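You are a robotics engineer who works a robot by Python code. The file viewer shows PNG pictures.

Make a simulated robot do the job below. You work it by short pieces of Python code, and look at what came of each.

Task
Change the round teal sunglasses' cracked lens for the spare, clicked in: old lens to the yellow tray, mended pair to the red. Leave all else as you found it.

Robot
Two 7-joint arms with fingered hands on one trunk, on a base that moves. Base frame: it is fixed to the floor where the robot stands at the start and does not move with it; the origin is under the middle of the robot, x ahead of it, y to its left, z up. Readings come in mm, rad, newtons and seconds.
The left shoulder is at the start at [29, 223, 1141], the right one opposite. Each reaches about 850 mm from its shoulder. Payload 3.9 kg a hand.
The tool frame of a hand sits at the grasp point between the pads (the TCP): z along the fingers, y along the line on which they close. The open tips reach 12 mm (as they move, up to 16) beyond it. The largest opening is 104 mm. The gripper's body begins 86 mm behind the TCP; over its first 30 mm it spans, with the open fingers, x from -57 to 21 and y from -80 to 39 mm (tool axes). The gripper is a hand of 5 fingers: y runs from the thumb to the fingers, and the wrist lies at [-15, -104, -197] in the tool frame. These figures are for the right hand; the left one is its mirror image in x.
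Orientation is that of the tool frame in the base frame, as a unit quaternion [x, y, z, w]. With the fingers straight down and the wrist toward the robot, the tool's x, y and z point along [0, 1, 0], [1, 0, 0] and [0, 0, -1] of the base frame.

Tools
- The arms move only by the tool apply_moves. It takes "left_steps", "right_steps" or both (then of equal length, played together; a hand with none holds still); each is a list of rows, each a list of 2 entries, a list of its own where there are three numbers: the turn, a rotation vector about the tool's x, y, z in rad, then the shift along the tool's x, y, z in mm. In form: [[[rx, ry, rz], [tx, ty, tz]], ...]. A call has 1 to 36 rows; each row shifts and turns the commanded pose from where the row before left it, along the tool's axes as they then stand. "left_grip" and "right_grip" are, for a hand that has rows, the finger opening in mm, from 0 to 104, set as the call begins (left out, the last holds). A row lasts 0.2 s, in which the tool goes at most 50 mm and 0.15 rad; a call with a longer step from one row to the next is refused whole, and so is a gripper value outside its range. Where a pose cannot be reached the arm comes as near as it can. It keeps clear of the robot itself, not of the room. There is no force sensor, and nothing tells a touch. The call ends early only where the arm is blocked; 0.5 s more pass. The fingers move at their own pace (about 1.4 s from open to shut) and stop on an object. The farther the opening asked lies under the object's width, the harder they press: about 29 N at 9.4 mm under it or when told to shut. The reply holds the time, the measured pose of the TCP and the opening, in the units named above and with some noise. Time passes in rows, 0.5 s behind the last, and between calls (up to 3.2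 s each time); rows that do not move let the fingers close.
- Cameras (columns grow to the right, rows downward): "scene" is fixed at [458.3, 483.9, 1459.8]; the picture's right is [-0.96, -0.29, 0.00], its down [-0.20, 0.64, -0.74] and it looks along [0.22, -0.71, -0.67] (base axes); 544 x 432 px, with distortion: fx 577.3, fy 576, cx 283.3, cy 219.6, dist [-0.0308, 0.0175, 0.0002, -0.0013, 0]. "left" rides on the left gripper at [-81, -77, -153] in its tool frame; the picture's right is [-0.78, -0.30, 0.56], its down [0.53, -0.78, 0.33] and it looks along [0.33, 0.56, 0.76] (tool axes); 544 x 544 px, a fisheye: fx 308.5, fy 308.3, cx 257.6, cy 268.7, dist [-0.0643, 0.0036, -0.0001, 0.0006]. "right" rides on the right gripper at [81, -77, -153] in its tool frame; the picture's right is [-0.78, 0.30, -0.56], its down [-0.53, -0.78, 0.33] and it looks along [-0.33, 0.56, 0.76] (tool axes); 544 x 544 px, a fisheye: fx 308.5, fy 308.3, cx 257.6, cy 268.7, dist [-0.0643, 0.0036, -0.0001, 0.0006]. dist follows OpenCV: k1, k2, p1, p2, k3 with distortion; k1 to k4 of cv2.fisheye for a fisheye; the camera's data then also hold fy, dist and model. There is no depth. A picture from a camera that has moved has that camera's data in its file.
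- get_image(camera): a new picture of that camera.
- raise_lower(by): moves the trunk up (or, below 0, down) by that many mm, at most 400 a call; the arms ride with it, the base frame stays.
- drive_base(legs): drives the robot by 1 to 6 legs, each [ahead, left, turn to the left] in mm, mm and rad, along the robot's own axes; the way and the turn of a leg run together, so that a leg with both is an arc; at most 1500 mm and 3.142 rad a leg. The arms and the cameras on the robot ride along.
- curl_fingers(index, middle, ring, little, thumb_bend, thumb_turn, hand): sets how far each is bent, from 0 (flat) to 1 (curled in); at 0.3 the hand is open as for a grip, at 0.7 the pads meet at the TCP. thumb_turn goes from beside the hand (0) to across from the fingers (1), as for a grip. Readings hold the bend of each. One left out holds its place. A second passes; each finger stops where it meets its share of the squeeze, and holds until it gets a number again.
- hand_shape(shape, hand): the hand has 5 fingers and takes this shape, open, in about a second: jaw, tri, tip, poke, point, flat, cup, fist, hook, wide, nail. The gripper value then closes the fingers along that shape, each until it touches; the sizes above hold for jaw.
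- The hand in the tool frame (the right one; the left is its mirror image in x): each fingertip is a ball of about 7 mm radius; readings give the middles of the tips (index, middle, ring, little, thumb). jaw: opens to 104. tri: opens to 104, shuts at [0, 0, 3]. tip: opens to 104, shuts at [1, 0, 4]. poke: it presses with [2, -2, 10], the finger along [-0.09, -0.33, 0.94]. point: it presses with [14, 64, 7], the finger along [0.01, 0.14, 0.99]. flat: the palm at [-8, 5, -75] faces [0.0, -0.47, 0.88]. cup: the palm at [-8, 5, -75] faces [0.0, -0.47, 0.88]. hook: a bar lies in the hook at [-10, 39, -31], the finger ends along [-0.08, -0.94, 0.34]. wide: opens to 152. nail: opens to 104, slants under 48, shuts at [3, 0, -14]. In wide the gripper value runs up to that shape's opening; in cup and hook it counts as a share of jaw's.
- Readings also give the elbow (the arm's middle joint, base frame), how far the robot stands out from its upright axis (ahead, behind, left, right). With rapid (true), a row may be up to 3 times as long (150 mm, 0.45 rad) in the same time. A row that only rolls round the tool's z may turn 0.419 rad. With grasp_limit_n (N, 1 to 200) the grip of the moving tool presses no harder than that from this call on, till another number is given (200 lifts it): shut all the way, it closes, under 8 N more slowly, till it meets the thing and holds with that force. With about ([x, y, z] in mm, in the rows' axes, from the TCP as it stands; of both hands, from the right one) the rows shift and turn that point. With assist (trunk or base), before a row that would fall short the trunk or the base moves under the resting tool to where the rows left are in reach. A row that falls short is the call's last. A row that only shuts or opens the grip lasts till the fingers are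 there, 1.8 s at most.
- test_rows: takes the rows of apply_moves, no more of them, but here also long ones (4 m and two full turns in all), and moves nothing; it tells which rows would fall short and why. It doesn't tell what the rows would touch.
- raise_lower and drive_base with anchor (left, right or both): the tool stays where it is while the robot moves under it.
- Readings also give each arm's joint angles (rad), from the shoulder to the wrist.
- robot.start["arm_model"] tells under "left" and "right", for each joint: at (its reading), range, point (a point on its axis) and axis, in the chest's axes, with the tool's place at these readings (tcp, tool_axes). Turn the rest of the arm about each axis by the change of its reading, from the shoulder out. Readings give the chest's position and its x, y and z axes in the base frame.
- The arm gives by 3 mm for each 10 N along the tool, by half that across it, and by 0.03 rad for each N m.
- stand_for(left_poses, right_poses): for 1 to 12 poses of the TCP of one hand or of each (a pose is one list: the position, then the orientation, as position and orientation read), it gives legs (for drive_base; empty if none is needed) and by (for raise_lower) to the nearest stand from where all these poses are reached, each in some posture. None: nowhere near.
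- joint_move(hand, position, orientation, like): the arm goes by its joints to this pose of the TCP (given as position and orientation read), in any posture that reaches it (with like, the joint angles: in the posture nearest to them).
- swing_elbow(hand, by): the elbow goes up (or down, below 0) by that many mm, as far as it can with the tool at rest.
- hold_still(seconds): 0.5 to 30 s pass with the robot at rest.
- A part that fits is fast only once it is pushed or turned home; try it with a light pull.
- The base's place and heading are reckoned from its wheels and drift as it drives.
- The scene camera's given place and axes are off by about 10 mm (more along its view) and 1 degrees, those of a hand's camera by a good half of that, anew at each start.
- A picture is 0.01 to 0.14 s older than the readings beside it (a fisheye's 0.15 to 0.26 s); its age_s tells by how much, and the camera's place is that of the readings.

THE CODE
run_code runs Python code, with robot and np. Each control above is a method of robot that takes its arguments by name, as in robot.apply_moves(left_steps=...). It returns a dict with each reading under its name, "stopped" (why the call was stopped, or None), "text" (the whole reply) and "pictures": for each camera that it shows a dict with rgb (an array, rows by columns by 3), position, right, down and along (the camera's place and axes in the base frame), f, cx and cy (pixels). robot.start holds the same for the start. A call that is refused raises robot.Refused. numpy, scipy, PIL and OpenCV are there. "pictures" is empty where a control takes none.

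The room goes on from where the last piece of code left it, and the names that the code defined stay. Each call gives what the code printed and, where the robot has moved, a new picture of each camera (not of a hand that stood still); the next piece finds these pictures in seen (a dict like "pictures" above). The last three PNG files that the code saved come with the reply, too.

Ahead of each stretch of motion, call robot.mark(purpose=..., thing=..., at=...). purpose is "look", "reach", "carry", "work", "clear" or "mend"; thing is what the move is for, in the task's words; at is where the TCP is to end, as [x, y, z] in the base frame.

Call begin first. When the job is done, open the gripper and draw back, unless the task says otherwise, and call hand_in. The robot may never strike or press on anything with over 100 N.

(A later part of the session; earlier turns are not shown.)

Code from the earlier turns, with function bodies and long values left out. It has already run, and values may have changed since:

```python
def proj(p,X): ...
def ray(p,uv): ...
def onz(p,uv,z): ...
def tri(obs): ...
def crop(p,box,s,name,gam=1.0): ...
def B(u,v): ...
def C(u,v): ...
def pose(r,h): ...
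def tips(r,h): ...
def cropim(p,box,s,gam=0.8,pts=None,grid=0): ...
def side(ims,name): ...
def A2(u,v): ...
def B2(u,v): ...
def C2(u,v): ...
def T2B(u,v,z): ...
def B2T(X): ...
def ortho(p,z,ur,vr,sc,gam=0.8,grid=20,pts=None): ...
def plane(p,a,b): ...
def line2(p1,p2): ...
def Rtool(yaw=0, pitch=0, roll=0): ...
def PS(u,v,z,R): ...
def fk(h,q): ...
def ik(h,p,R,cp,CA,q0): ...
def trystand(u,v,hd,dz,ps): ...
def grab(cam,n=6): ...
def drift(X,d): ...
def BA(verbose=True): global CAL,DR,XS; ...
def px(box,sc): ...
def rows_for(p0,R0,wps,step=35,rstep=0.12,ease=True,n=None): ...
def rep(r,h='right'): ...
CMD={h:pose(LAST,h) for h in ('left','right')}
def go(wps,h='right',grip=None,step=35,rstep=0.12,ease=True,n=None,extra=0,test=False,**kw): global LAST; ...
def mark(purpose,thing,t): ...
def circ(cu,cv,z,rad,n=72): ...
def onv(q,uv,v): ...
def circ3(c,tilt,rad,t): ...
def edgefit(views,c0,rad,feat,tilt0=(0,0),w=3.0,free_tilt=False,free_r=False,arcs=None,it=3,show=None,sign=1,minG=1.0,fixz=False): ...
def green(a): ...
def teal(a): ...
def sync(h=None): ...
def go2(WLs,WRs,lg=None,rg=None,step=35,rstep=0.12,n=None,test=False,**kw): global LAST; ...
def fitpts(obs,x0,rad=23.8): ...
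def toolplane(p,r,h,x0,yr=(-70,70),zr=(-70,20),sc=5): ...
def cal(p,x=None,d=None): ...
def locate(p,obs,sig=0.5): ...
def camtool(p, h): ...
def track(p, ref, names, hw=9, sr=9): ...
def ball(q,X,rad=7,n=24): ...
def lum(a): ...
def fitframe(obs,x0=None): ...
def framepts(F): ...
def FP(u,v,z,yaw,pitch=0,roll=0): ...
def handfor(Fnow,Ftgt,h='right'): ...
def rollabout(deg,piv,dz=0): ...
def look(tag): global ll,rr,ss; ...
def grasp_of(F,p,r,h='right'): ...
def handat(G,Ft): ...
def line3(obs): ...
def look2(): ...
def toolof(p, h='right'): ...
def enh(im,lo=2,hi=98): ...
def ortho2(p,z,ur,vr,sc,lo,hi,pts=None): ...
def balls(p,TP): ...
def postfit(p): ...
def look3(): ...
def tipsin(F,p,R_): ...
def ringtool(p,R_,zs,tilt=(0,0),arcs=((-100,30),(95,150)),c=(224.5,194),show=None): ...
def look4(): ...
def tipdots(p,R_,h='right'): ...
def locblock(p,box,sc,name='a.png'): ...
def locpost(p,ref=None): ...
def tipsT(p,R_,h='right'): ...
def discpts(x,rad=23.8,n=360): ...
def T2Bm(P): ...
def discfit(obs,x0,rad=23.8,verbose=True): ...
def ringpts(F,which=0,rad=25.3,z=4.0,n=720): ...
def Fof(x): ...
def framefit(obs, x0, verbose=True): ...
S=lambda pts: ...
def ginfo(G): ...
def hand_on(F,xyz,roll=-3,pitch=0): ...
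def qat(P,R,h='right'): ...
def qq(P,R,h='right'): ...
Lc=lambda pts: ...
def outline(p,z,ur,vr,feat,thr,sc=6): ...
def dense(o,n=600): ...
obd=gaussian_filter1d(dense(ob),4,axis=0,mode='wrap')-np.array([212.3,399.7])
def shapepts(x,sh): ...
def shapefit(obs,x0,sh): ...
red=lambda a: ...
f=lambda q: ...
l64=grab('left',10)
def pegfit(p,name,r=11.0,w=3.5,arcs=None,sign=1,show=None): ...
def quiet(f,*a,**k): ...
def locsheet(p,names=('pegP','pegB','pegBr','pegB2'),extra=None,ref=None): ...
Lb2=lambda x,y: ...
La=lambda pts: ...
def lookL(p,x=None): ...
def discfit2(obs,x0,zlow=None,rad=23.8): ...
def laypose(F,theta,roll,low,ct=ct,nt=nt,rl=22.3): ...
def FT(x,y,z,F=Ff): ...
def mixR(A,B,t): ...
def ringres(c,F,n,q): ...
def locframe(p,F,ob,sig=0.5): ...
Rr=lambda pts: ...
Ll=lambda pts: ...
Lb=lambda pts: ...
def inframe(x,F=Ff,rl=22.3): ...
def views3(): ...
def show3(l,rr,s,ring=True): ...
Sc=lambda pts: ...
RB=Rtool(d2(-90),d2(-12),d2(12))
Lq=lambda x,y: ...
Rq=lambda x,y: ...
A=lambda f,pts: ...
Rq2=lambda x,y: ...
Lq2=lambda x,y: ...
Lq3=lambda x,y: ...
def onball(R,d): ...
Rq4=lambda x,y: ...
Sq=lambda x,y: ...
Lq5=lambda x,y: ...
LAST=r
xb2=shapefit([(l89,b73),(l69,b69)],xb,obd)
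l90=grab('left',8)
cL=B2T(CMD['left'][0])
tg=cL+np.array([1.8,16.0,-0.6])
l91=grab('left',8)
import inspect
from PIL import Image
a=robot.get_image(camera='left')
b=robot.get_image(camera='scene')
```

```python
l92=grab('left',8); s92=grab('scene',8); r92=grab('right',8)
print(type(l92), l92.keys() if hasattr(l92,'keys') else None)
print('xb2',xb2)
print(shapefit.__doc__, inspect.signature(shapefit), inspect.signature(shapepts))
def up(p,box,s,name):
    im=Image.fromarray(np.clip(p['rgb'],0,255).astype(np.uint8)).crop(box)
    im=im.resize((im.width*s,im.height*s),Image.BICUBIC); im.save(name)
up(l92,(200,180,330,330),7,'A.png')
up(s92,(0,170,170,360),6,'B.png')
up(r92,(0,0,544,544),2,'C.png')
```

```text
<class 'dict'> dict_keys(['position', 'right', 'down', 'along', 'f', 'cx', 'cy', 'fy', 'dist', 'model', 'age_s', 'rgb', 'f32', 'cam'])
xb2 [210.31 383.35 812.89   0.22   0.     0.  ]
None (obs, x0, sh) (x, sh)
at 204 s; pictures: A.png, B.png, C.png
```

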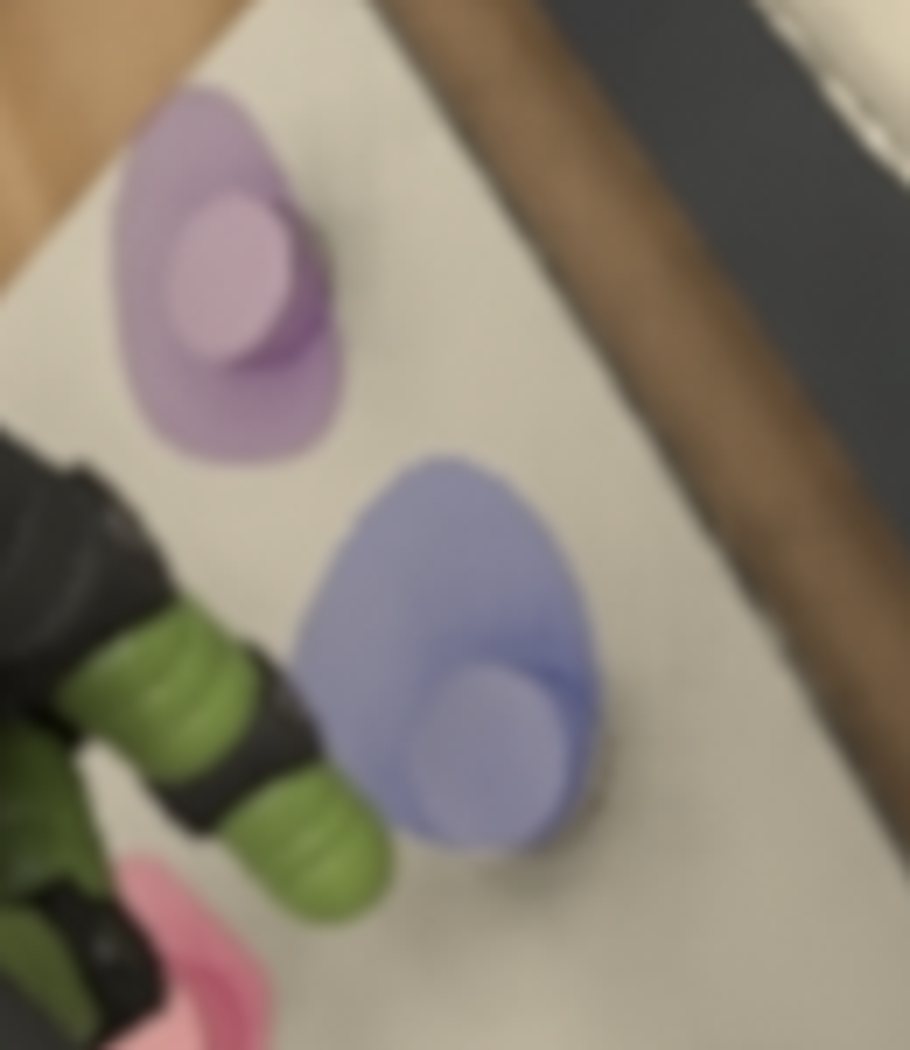

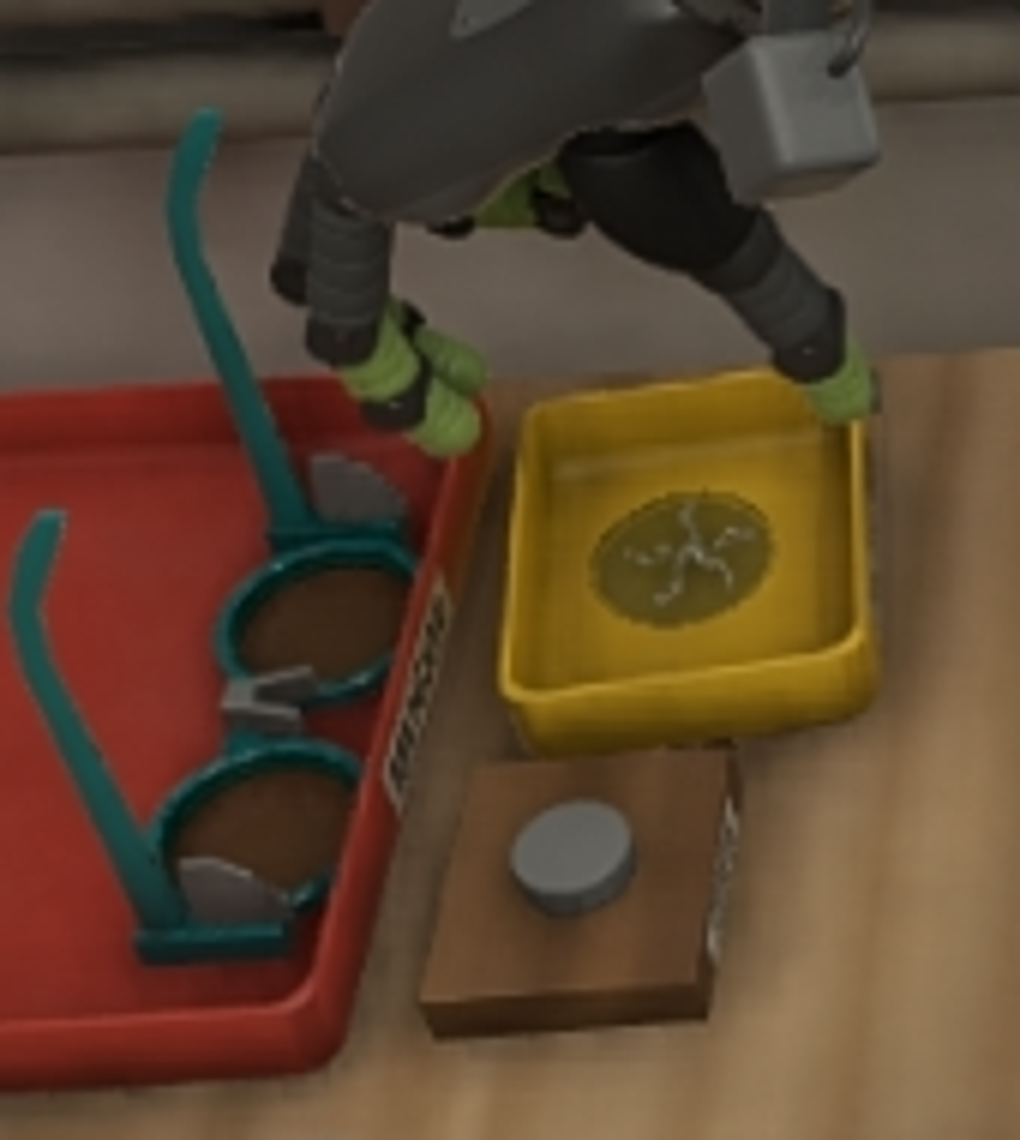

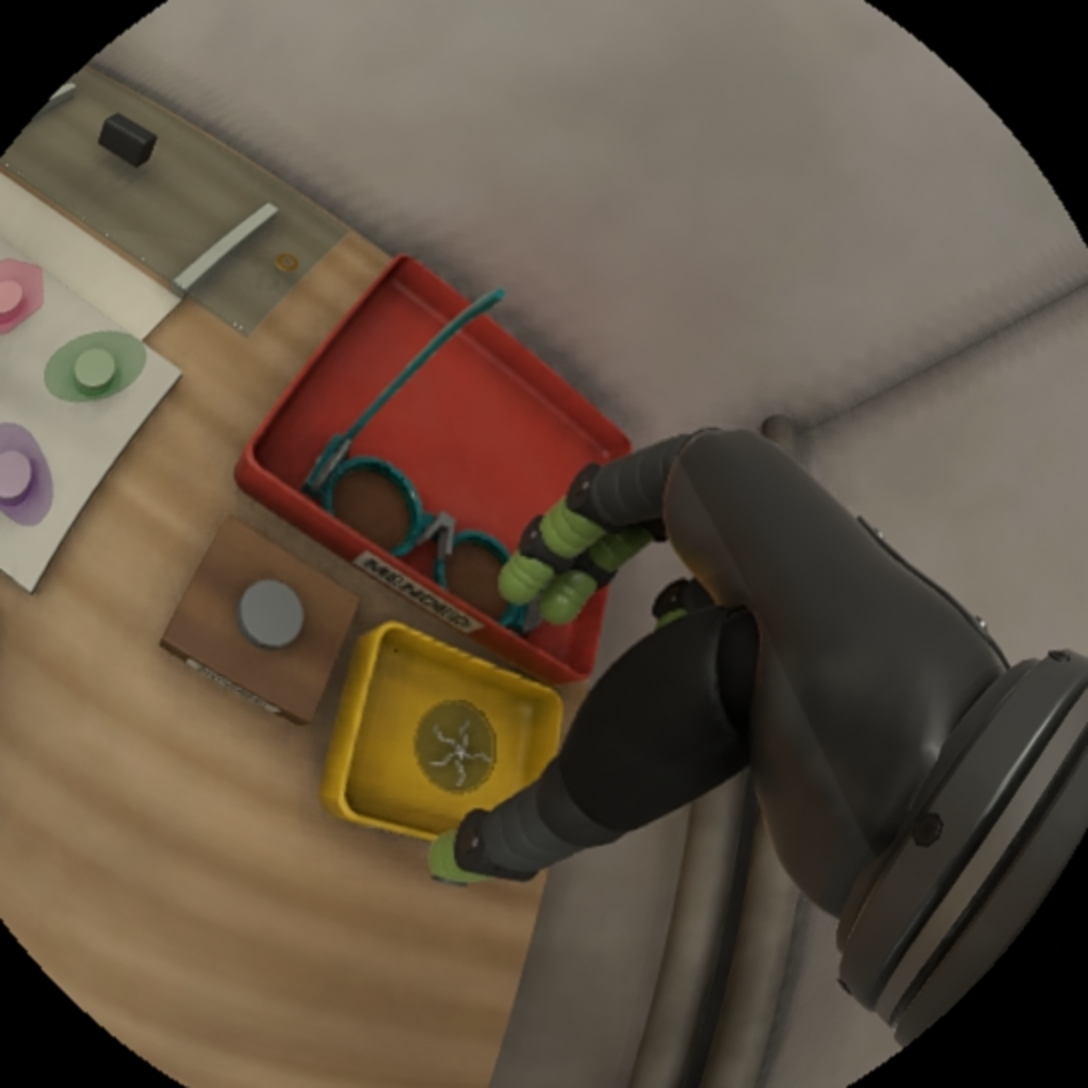

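```python
import cv2
def ray_(p,px):
    K=np.array([[p['f'],0,p['cx']],[0,p['fy'],p['cy']],[0,0,1.]])
    q=np.array([[px]],float)
    if 'fish' in str(p['model']): n=cv2.fisheye.undistortPoints(q,K,np.array(p['dist'],float))[0,0]
    else: n=cv2.undistortPoints(q,K,np.array(p['dist'],float))[0,0]
    d=np.array(p['right'])*n[0]+np.array(p['down'])*n[1]+np.array(p['along'])
    return np.array(p['position'],float),d/np.linalg.norm(d)
def tri_(obs):
    A=np.zeros((3,3));b=np.zeros(3)
    for p,px in obs:
        o,d=ray_(p,px);M=np.eye(3)-np.outer(d,d);A+=M;b+=M@o
    return np.linalg.solve(A,b)
t1=tri_([(s92,(205/6,170+110/6)),(l92,(124/2,250/2))])
t2=tri_([(s92,(50/6,170+512/6)),(l92,(108/2,358/2)),(r92,(500/2,292/2))])
h1=tri_([(s92,(290/6,170+530/6)),(l92,(268/2,300/2))])
print(B2T(t1),B2T(t2),B2T(h1))
for h in ('left','right'):
    print(h,B2T(CMD[h][0]))
print({k:v for k,v in LAST.items() if k not in('text','pictures')})
```

```text
[303.39  46.31 937.1 ] [296.7  196.52 950.35] [316.43  50.12 798.81]
left [212.  429.  853.4]
right [215. 134. 915.]
{'stopped': None, 't': 204.0, 'left_position': [762.3, 303.4, 856.4], 'left_orientation': [0.971, 0.187, 0.083, -0.124], 'left_opening': 30.4, 'left_shape': 'tip', 'left_bend': [0.58, 0.93, 0.95, 0.96, 0.58, 1.0], 'left_fingertips': [[0.1, 21.9, 4.4], [9.9, -2.6, -47.2], [25.6, -6.5, -56.1], [35.6, -7.9, -61.5], [-0.2, -22.7, 2.6]], 'left_joint angles': [1.114, 0.705, -1.115, 1.861, 1.105, -1.306, -0.223], 'left_elbow': [542.6, 593.7, 1023.0], 'right_position': [880.5, 33.7, 917.4], 'right_orientation': [0.57, 0.82, 0.007, 0.049], 'right_opening': 74.0, 'right_shape': 'fingers', 'right_bend': [0.57, 0.55, 0.95, 0.96, 0.36, 0.99], 'right_fingertips': [[7.4, 24.6, 2.2], [-9.1, 27.1, 3.7], [-25.1, -6.8, -55.7], [-37.3, -7.5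, -62.4], [-2.0, -63.3, 0.3]], 'right_joint angles': [0.979, 0.44, -0.667, 1.637, 0.616, -1.436, 0.302], 'right_elbow': [559.6, -178.6, 968.9], "left joints allow a turn about the tool's z of": [2.967, -1.571], 'trunk travel left (down, up)': [-258.0, 133.0], 'robot x, y, heading': [285.0, 174.5, 0.007], 'stands out': [661.0, 389.0, 497.0, 429.0], 'chest position': [273.1, 172.8, 1143.4], 'chest axes': [[0.9978, 0.0016, -0.0668], [-0.0016, 1.0, -0.0002], [0.0668, 0.0003, 0.9978]]}
at 204 s; pictures: none, as the robot has not moved
```

```python
tgt=(165,440,925)
import dis
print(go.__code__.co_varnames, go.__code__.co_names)
r=go([((205,431,880),RB),(tgt,RB)],h='left',test=True)
print(r if not isinstance(r,dict) else r.get('text'))
```

```text
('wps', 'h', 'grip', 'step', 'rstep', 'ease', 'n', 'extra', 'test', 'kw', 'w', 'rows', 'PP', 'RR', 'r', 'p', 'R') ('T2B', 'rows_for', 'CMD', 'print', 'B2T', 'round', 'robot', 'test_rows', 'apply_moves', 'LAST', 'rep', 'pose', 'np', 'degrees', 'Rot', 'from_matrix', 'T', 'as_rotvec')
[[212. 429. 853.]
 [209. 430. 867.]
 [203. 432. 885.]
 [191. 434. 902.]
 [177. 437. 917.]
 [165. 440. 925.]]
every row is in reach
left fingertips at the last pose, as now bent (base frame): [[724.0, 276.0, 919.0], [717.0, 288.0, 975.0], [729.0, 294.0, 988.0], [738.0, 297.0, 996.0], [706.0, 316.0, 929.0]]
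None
at 204 s; pictures: scene
```

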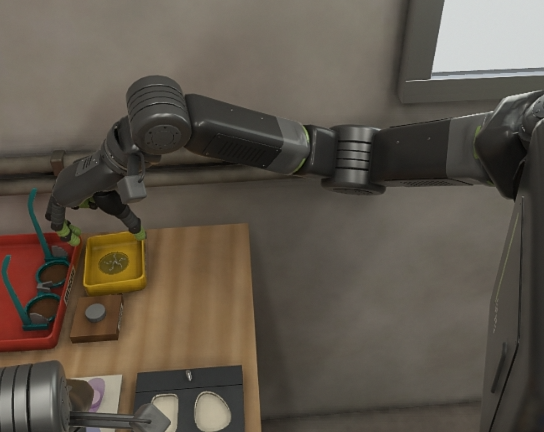

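```python
mark('clear','blue display lens',tgt)
r=go([((205,431,880),RB),(tgt,RB)],h='left',grip=70)
l93=grab('left',6); s93=grab('scene',6)
up(l93,(0,0,544,544),2,'A.png')
up(s93,(0,150,300,432),4,'B.png')
```

```text
stopped None | t 205.5 left T [163.66 440.99 927.1 ] yaw -90.0 z [0.212, 0.203, -0.956] open 70.6 elbow [ 132.  792. 1048.] q [1.229, 0.744, -1.07, 2.073, 1.206, -1.461, -0.052]
  tips [[-0.2, 41.5, 3.7], [9.9, -2.6, -47.2], [25.6, -6.5, -56.1], [35.6, -7.9, -61.5], [0.1, -42.9, 2.7]] bend [0.43, 0.93, 0.95, 0.96, 0.43, 1.0]
  err [-1.34  0.99  2.1 ] rot [ 0.08 -0.22 -0.04]
at 205 s; pictures: scene, left, A.png, B.png
```

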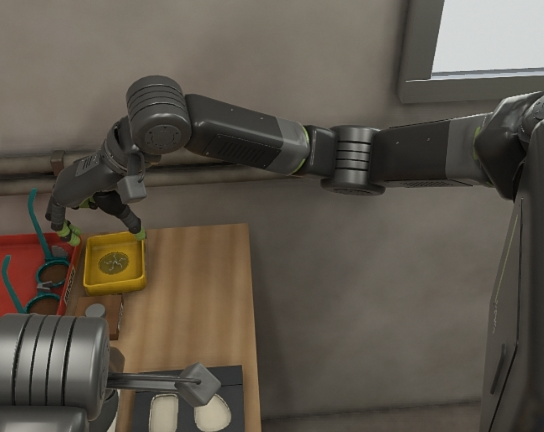

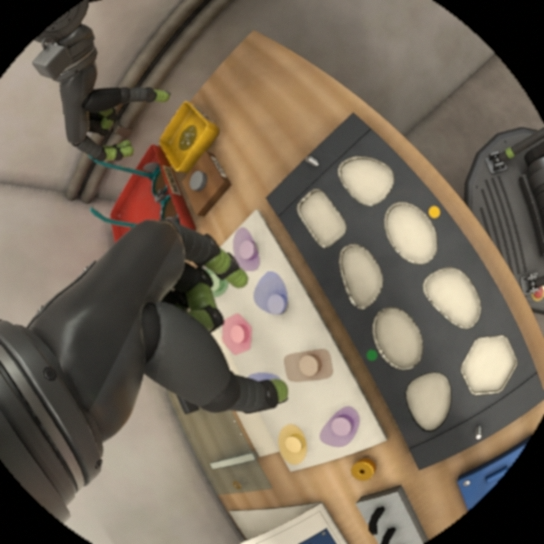

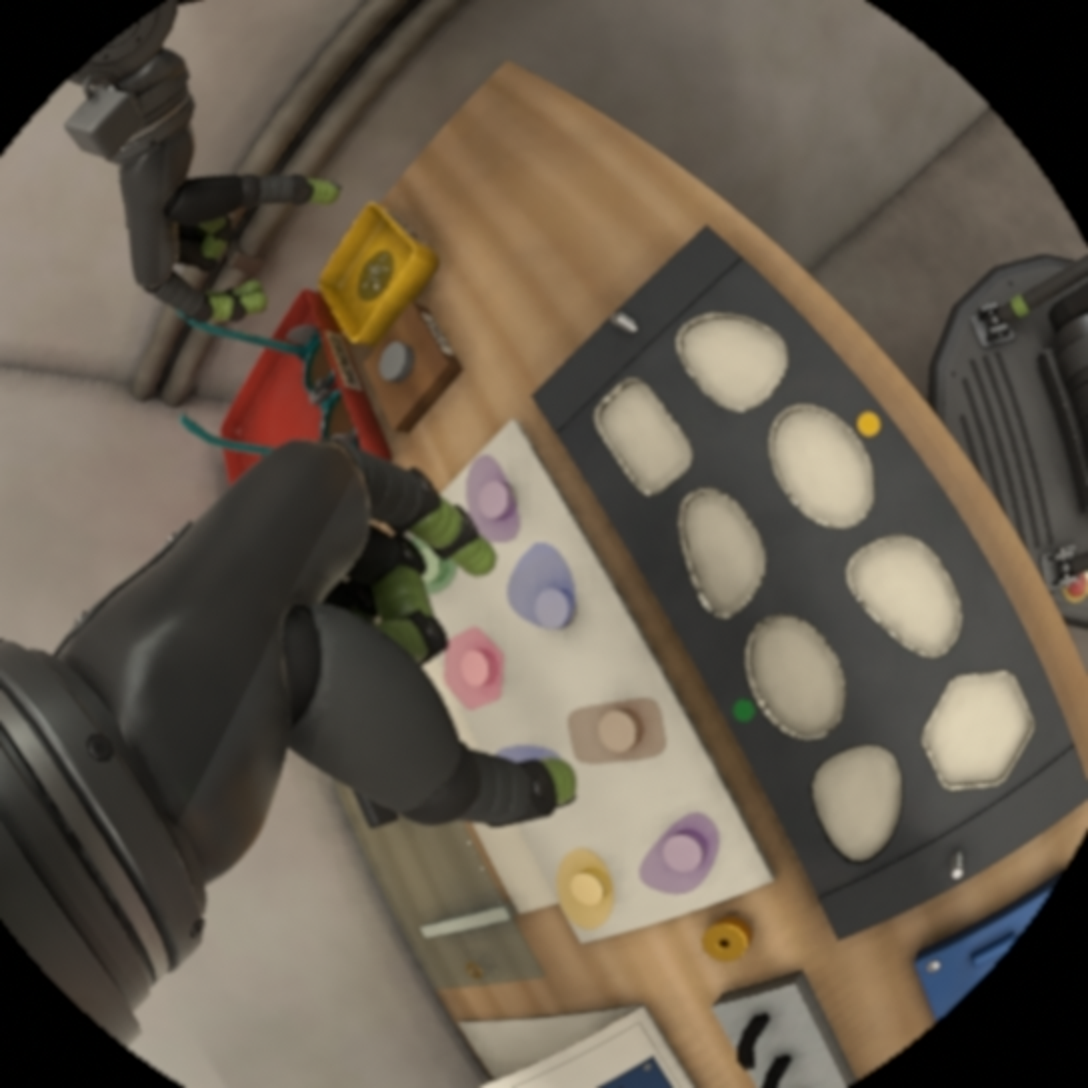

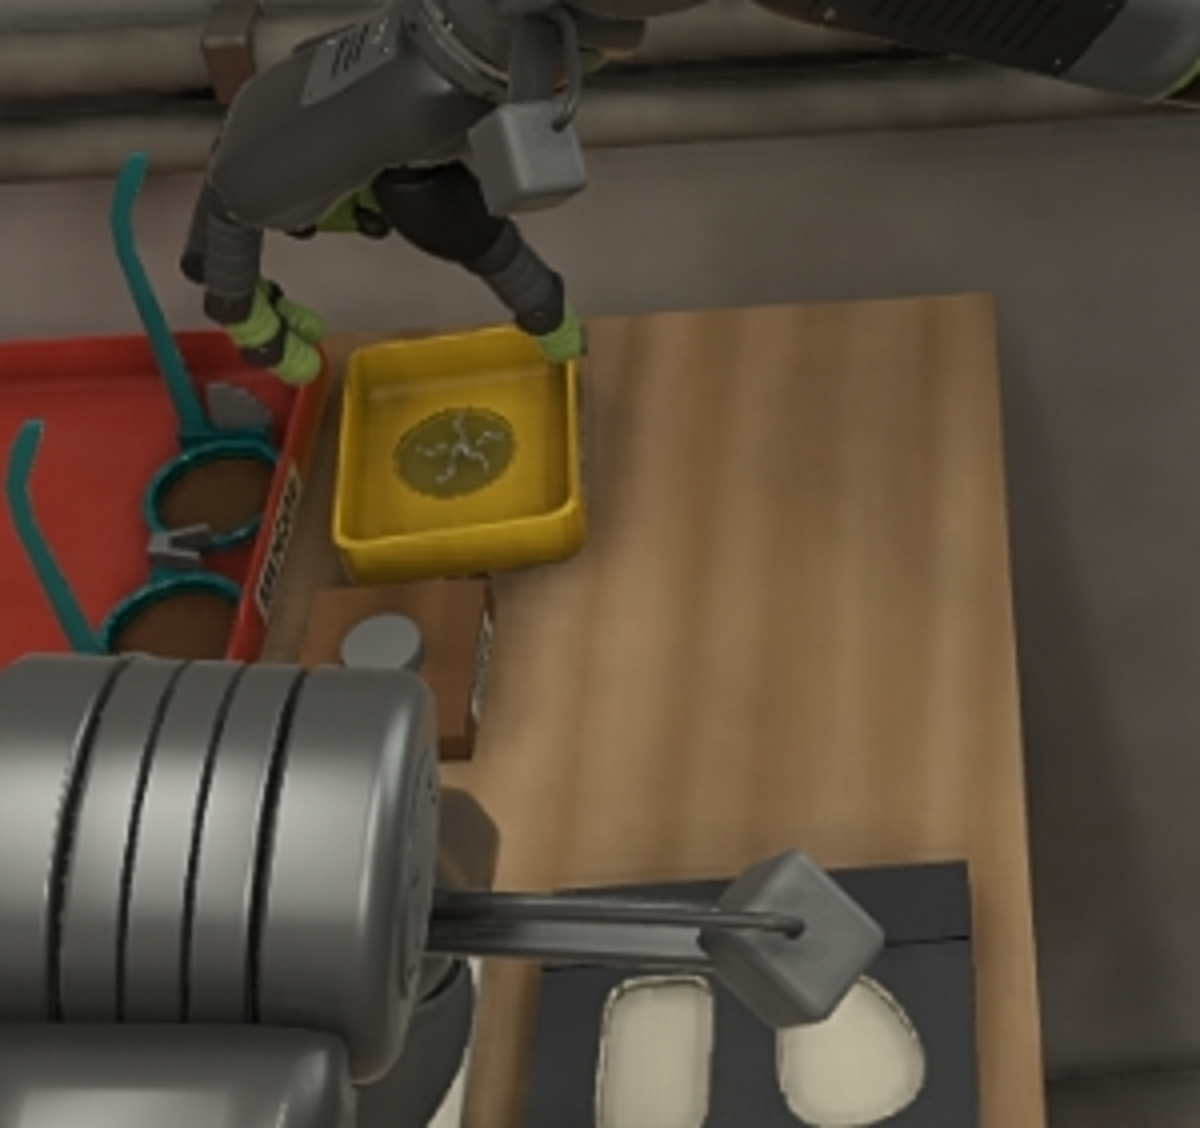

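Request:
hand_in()

```text
Handed in.
```

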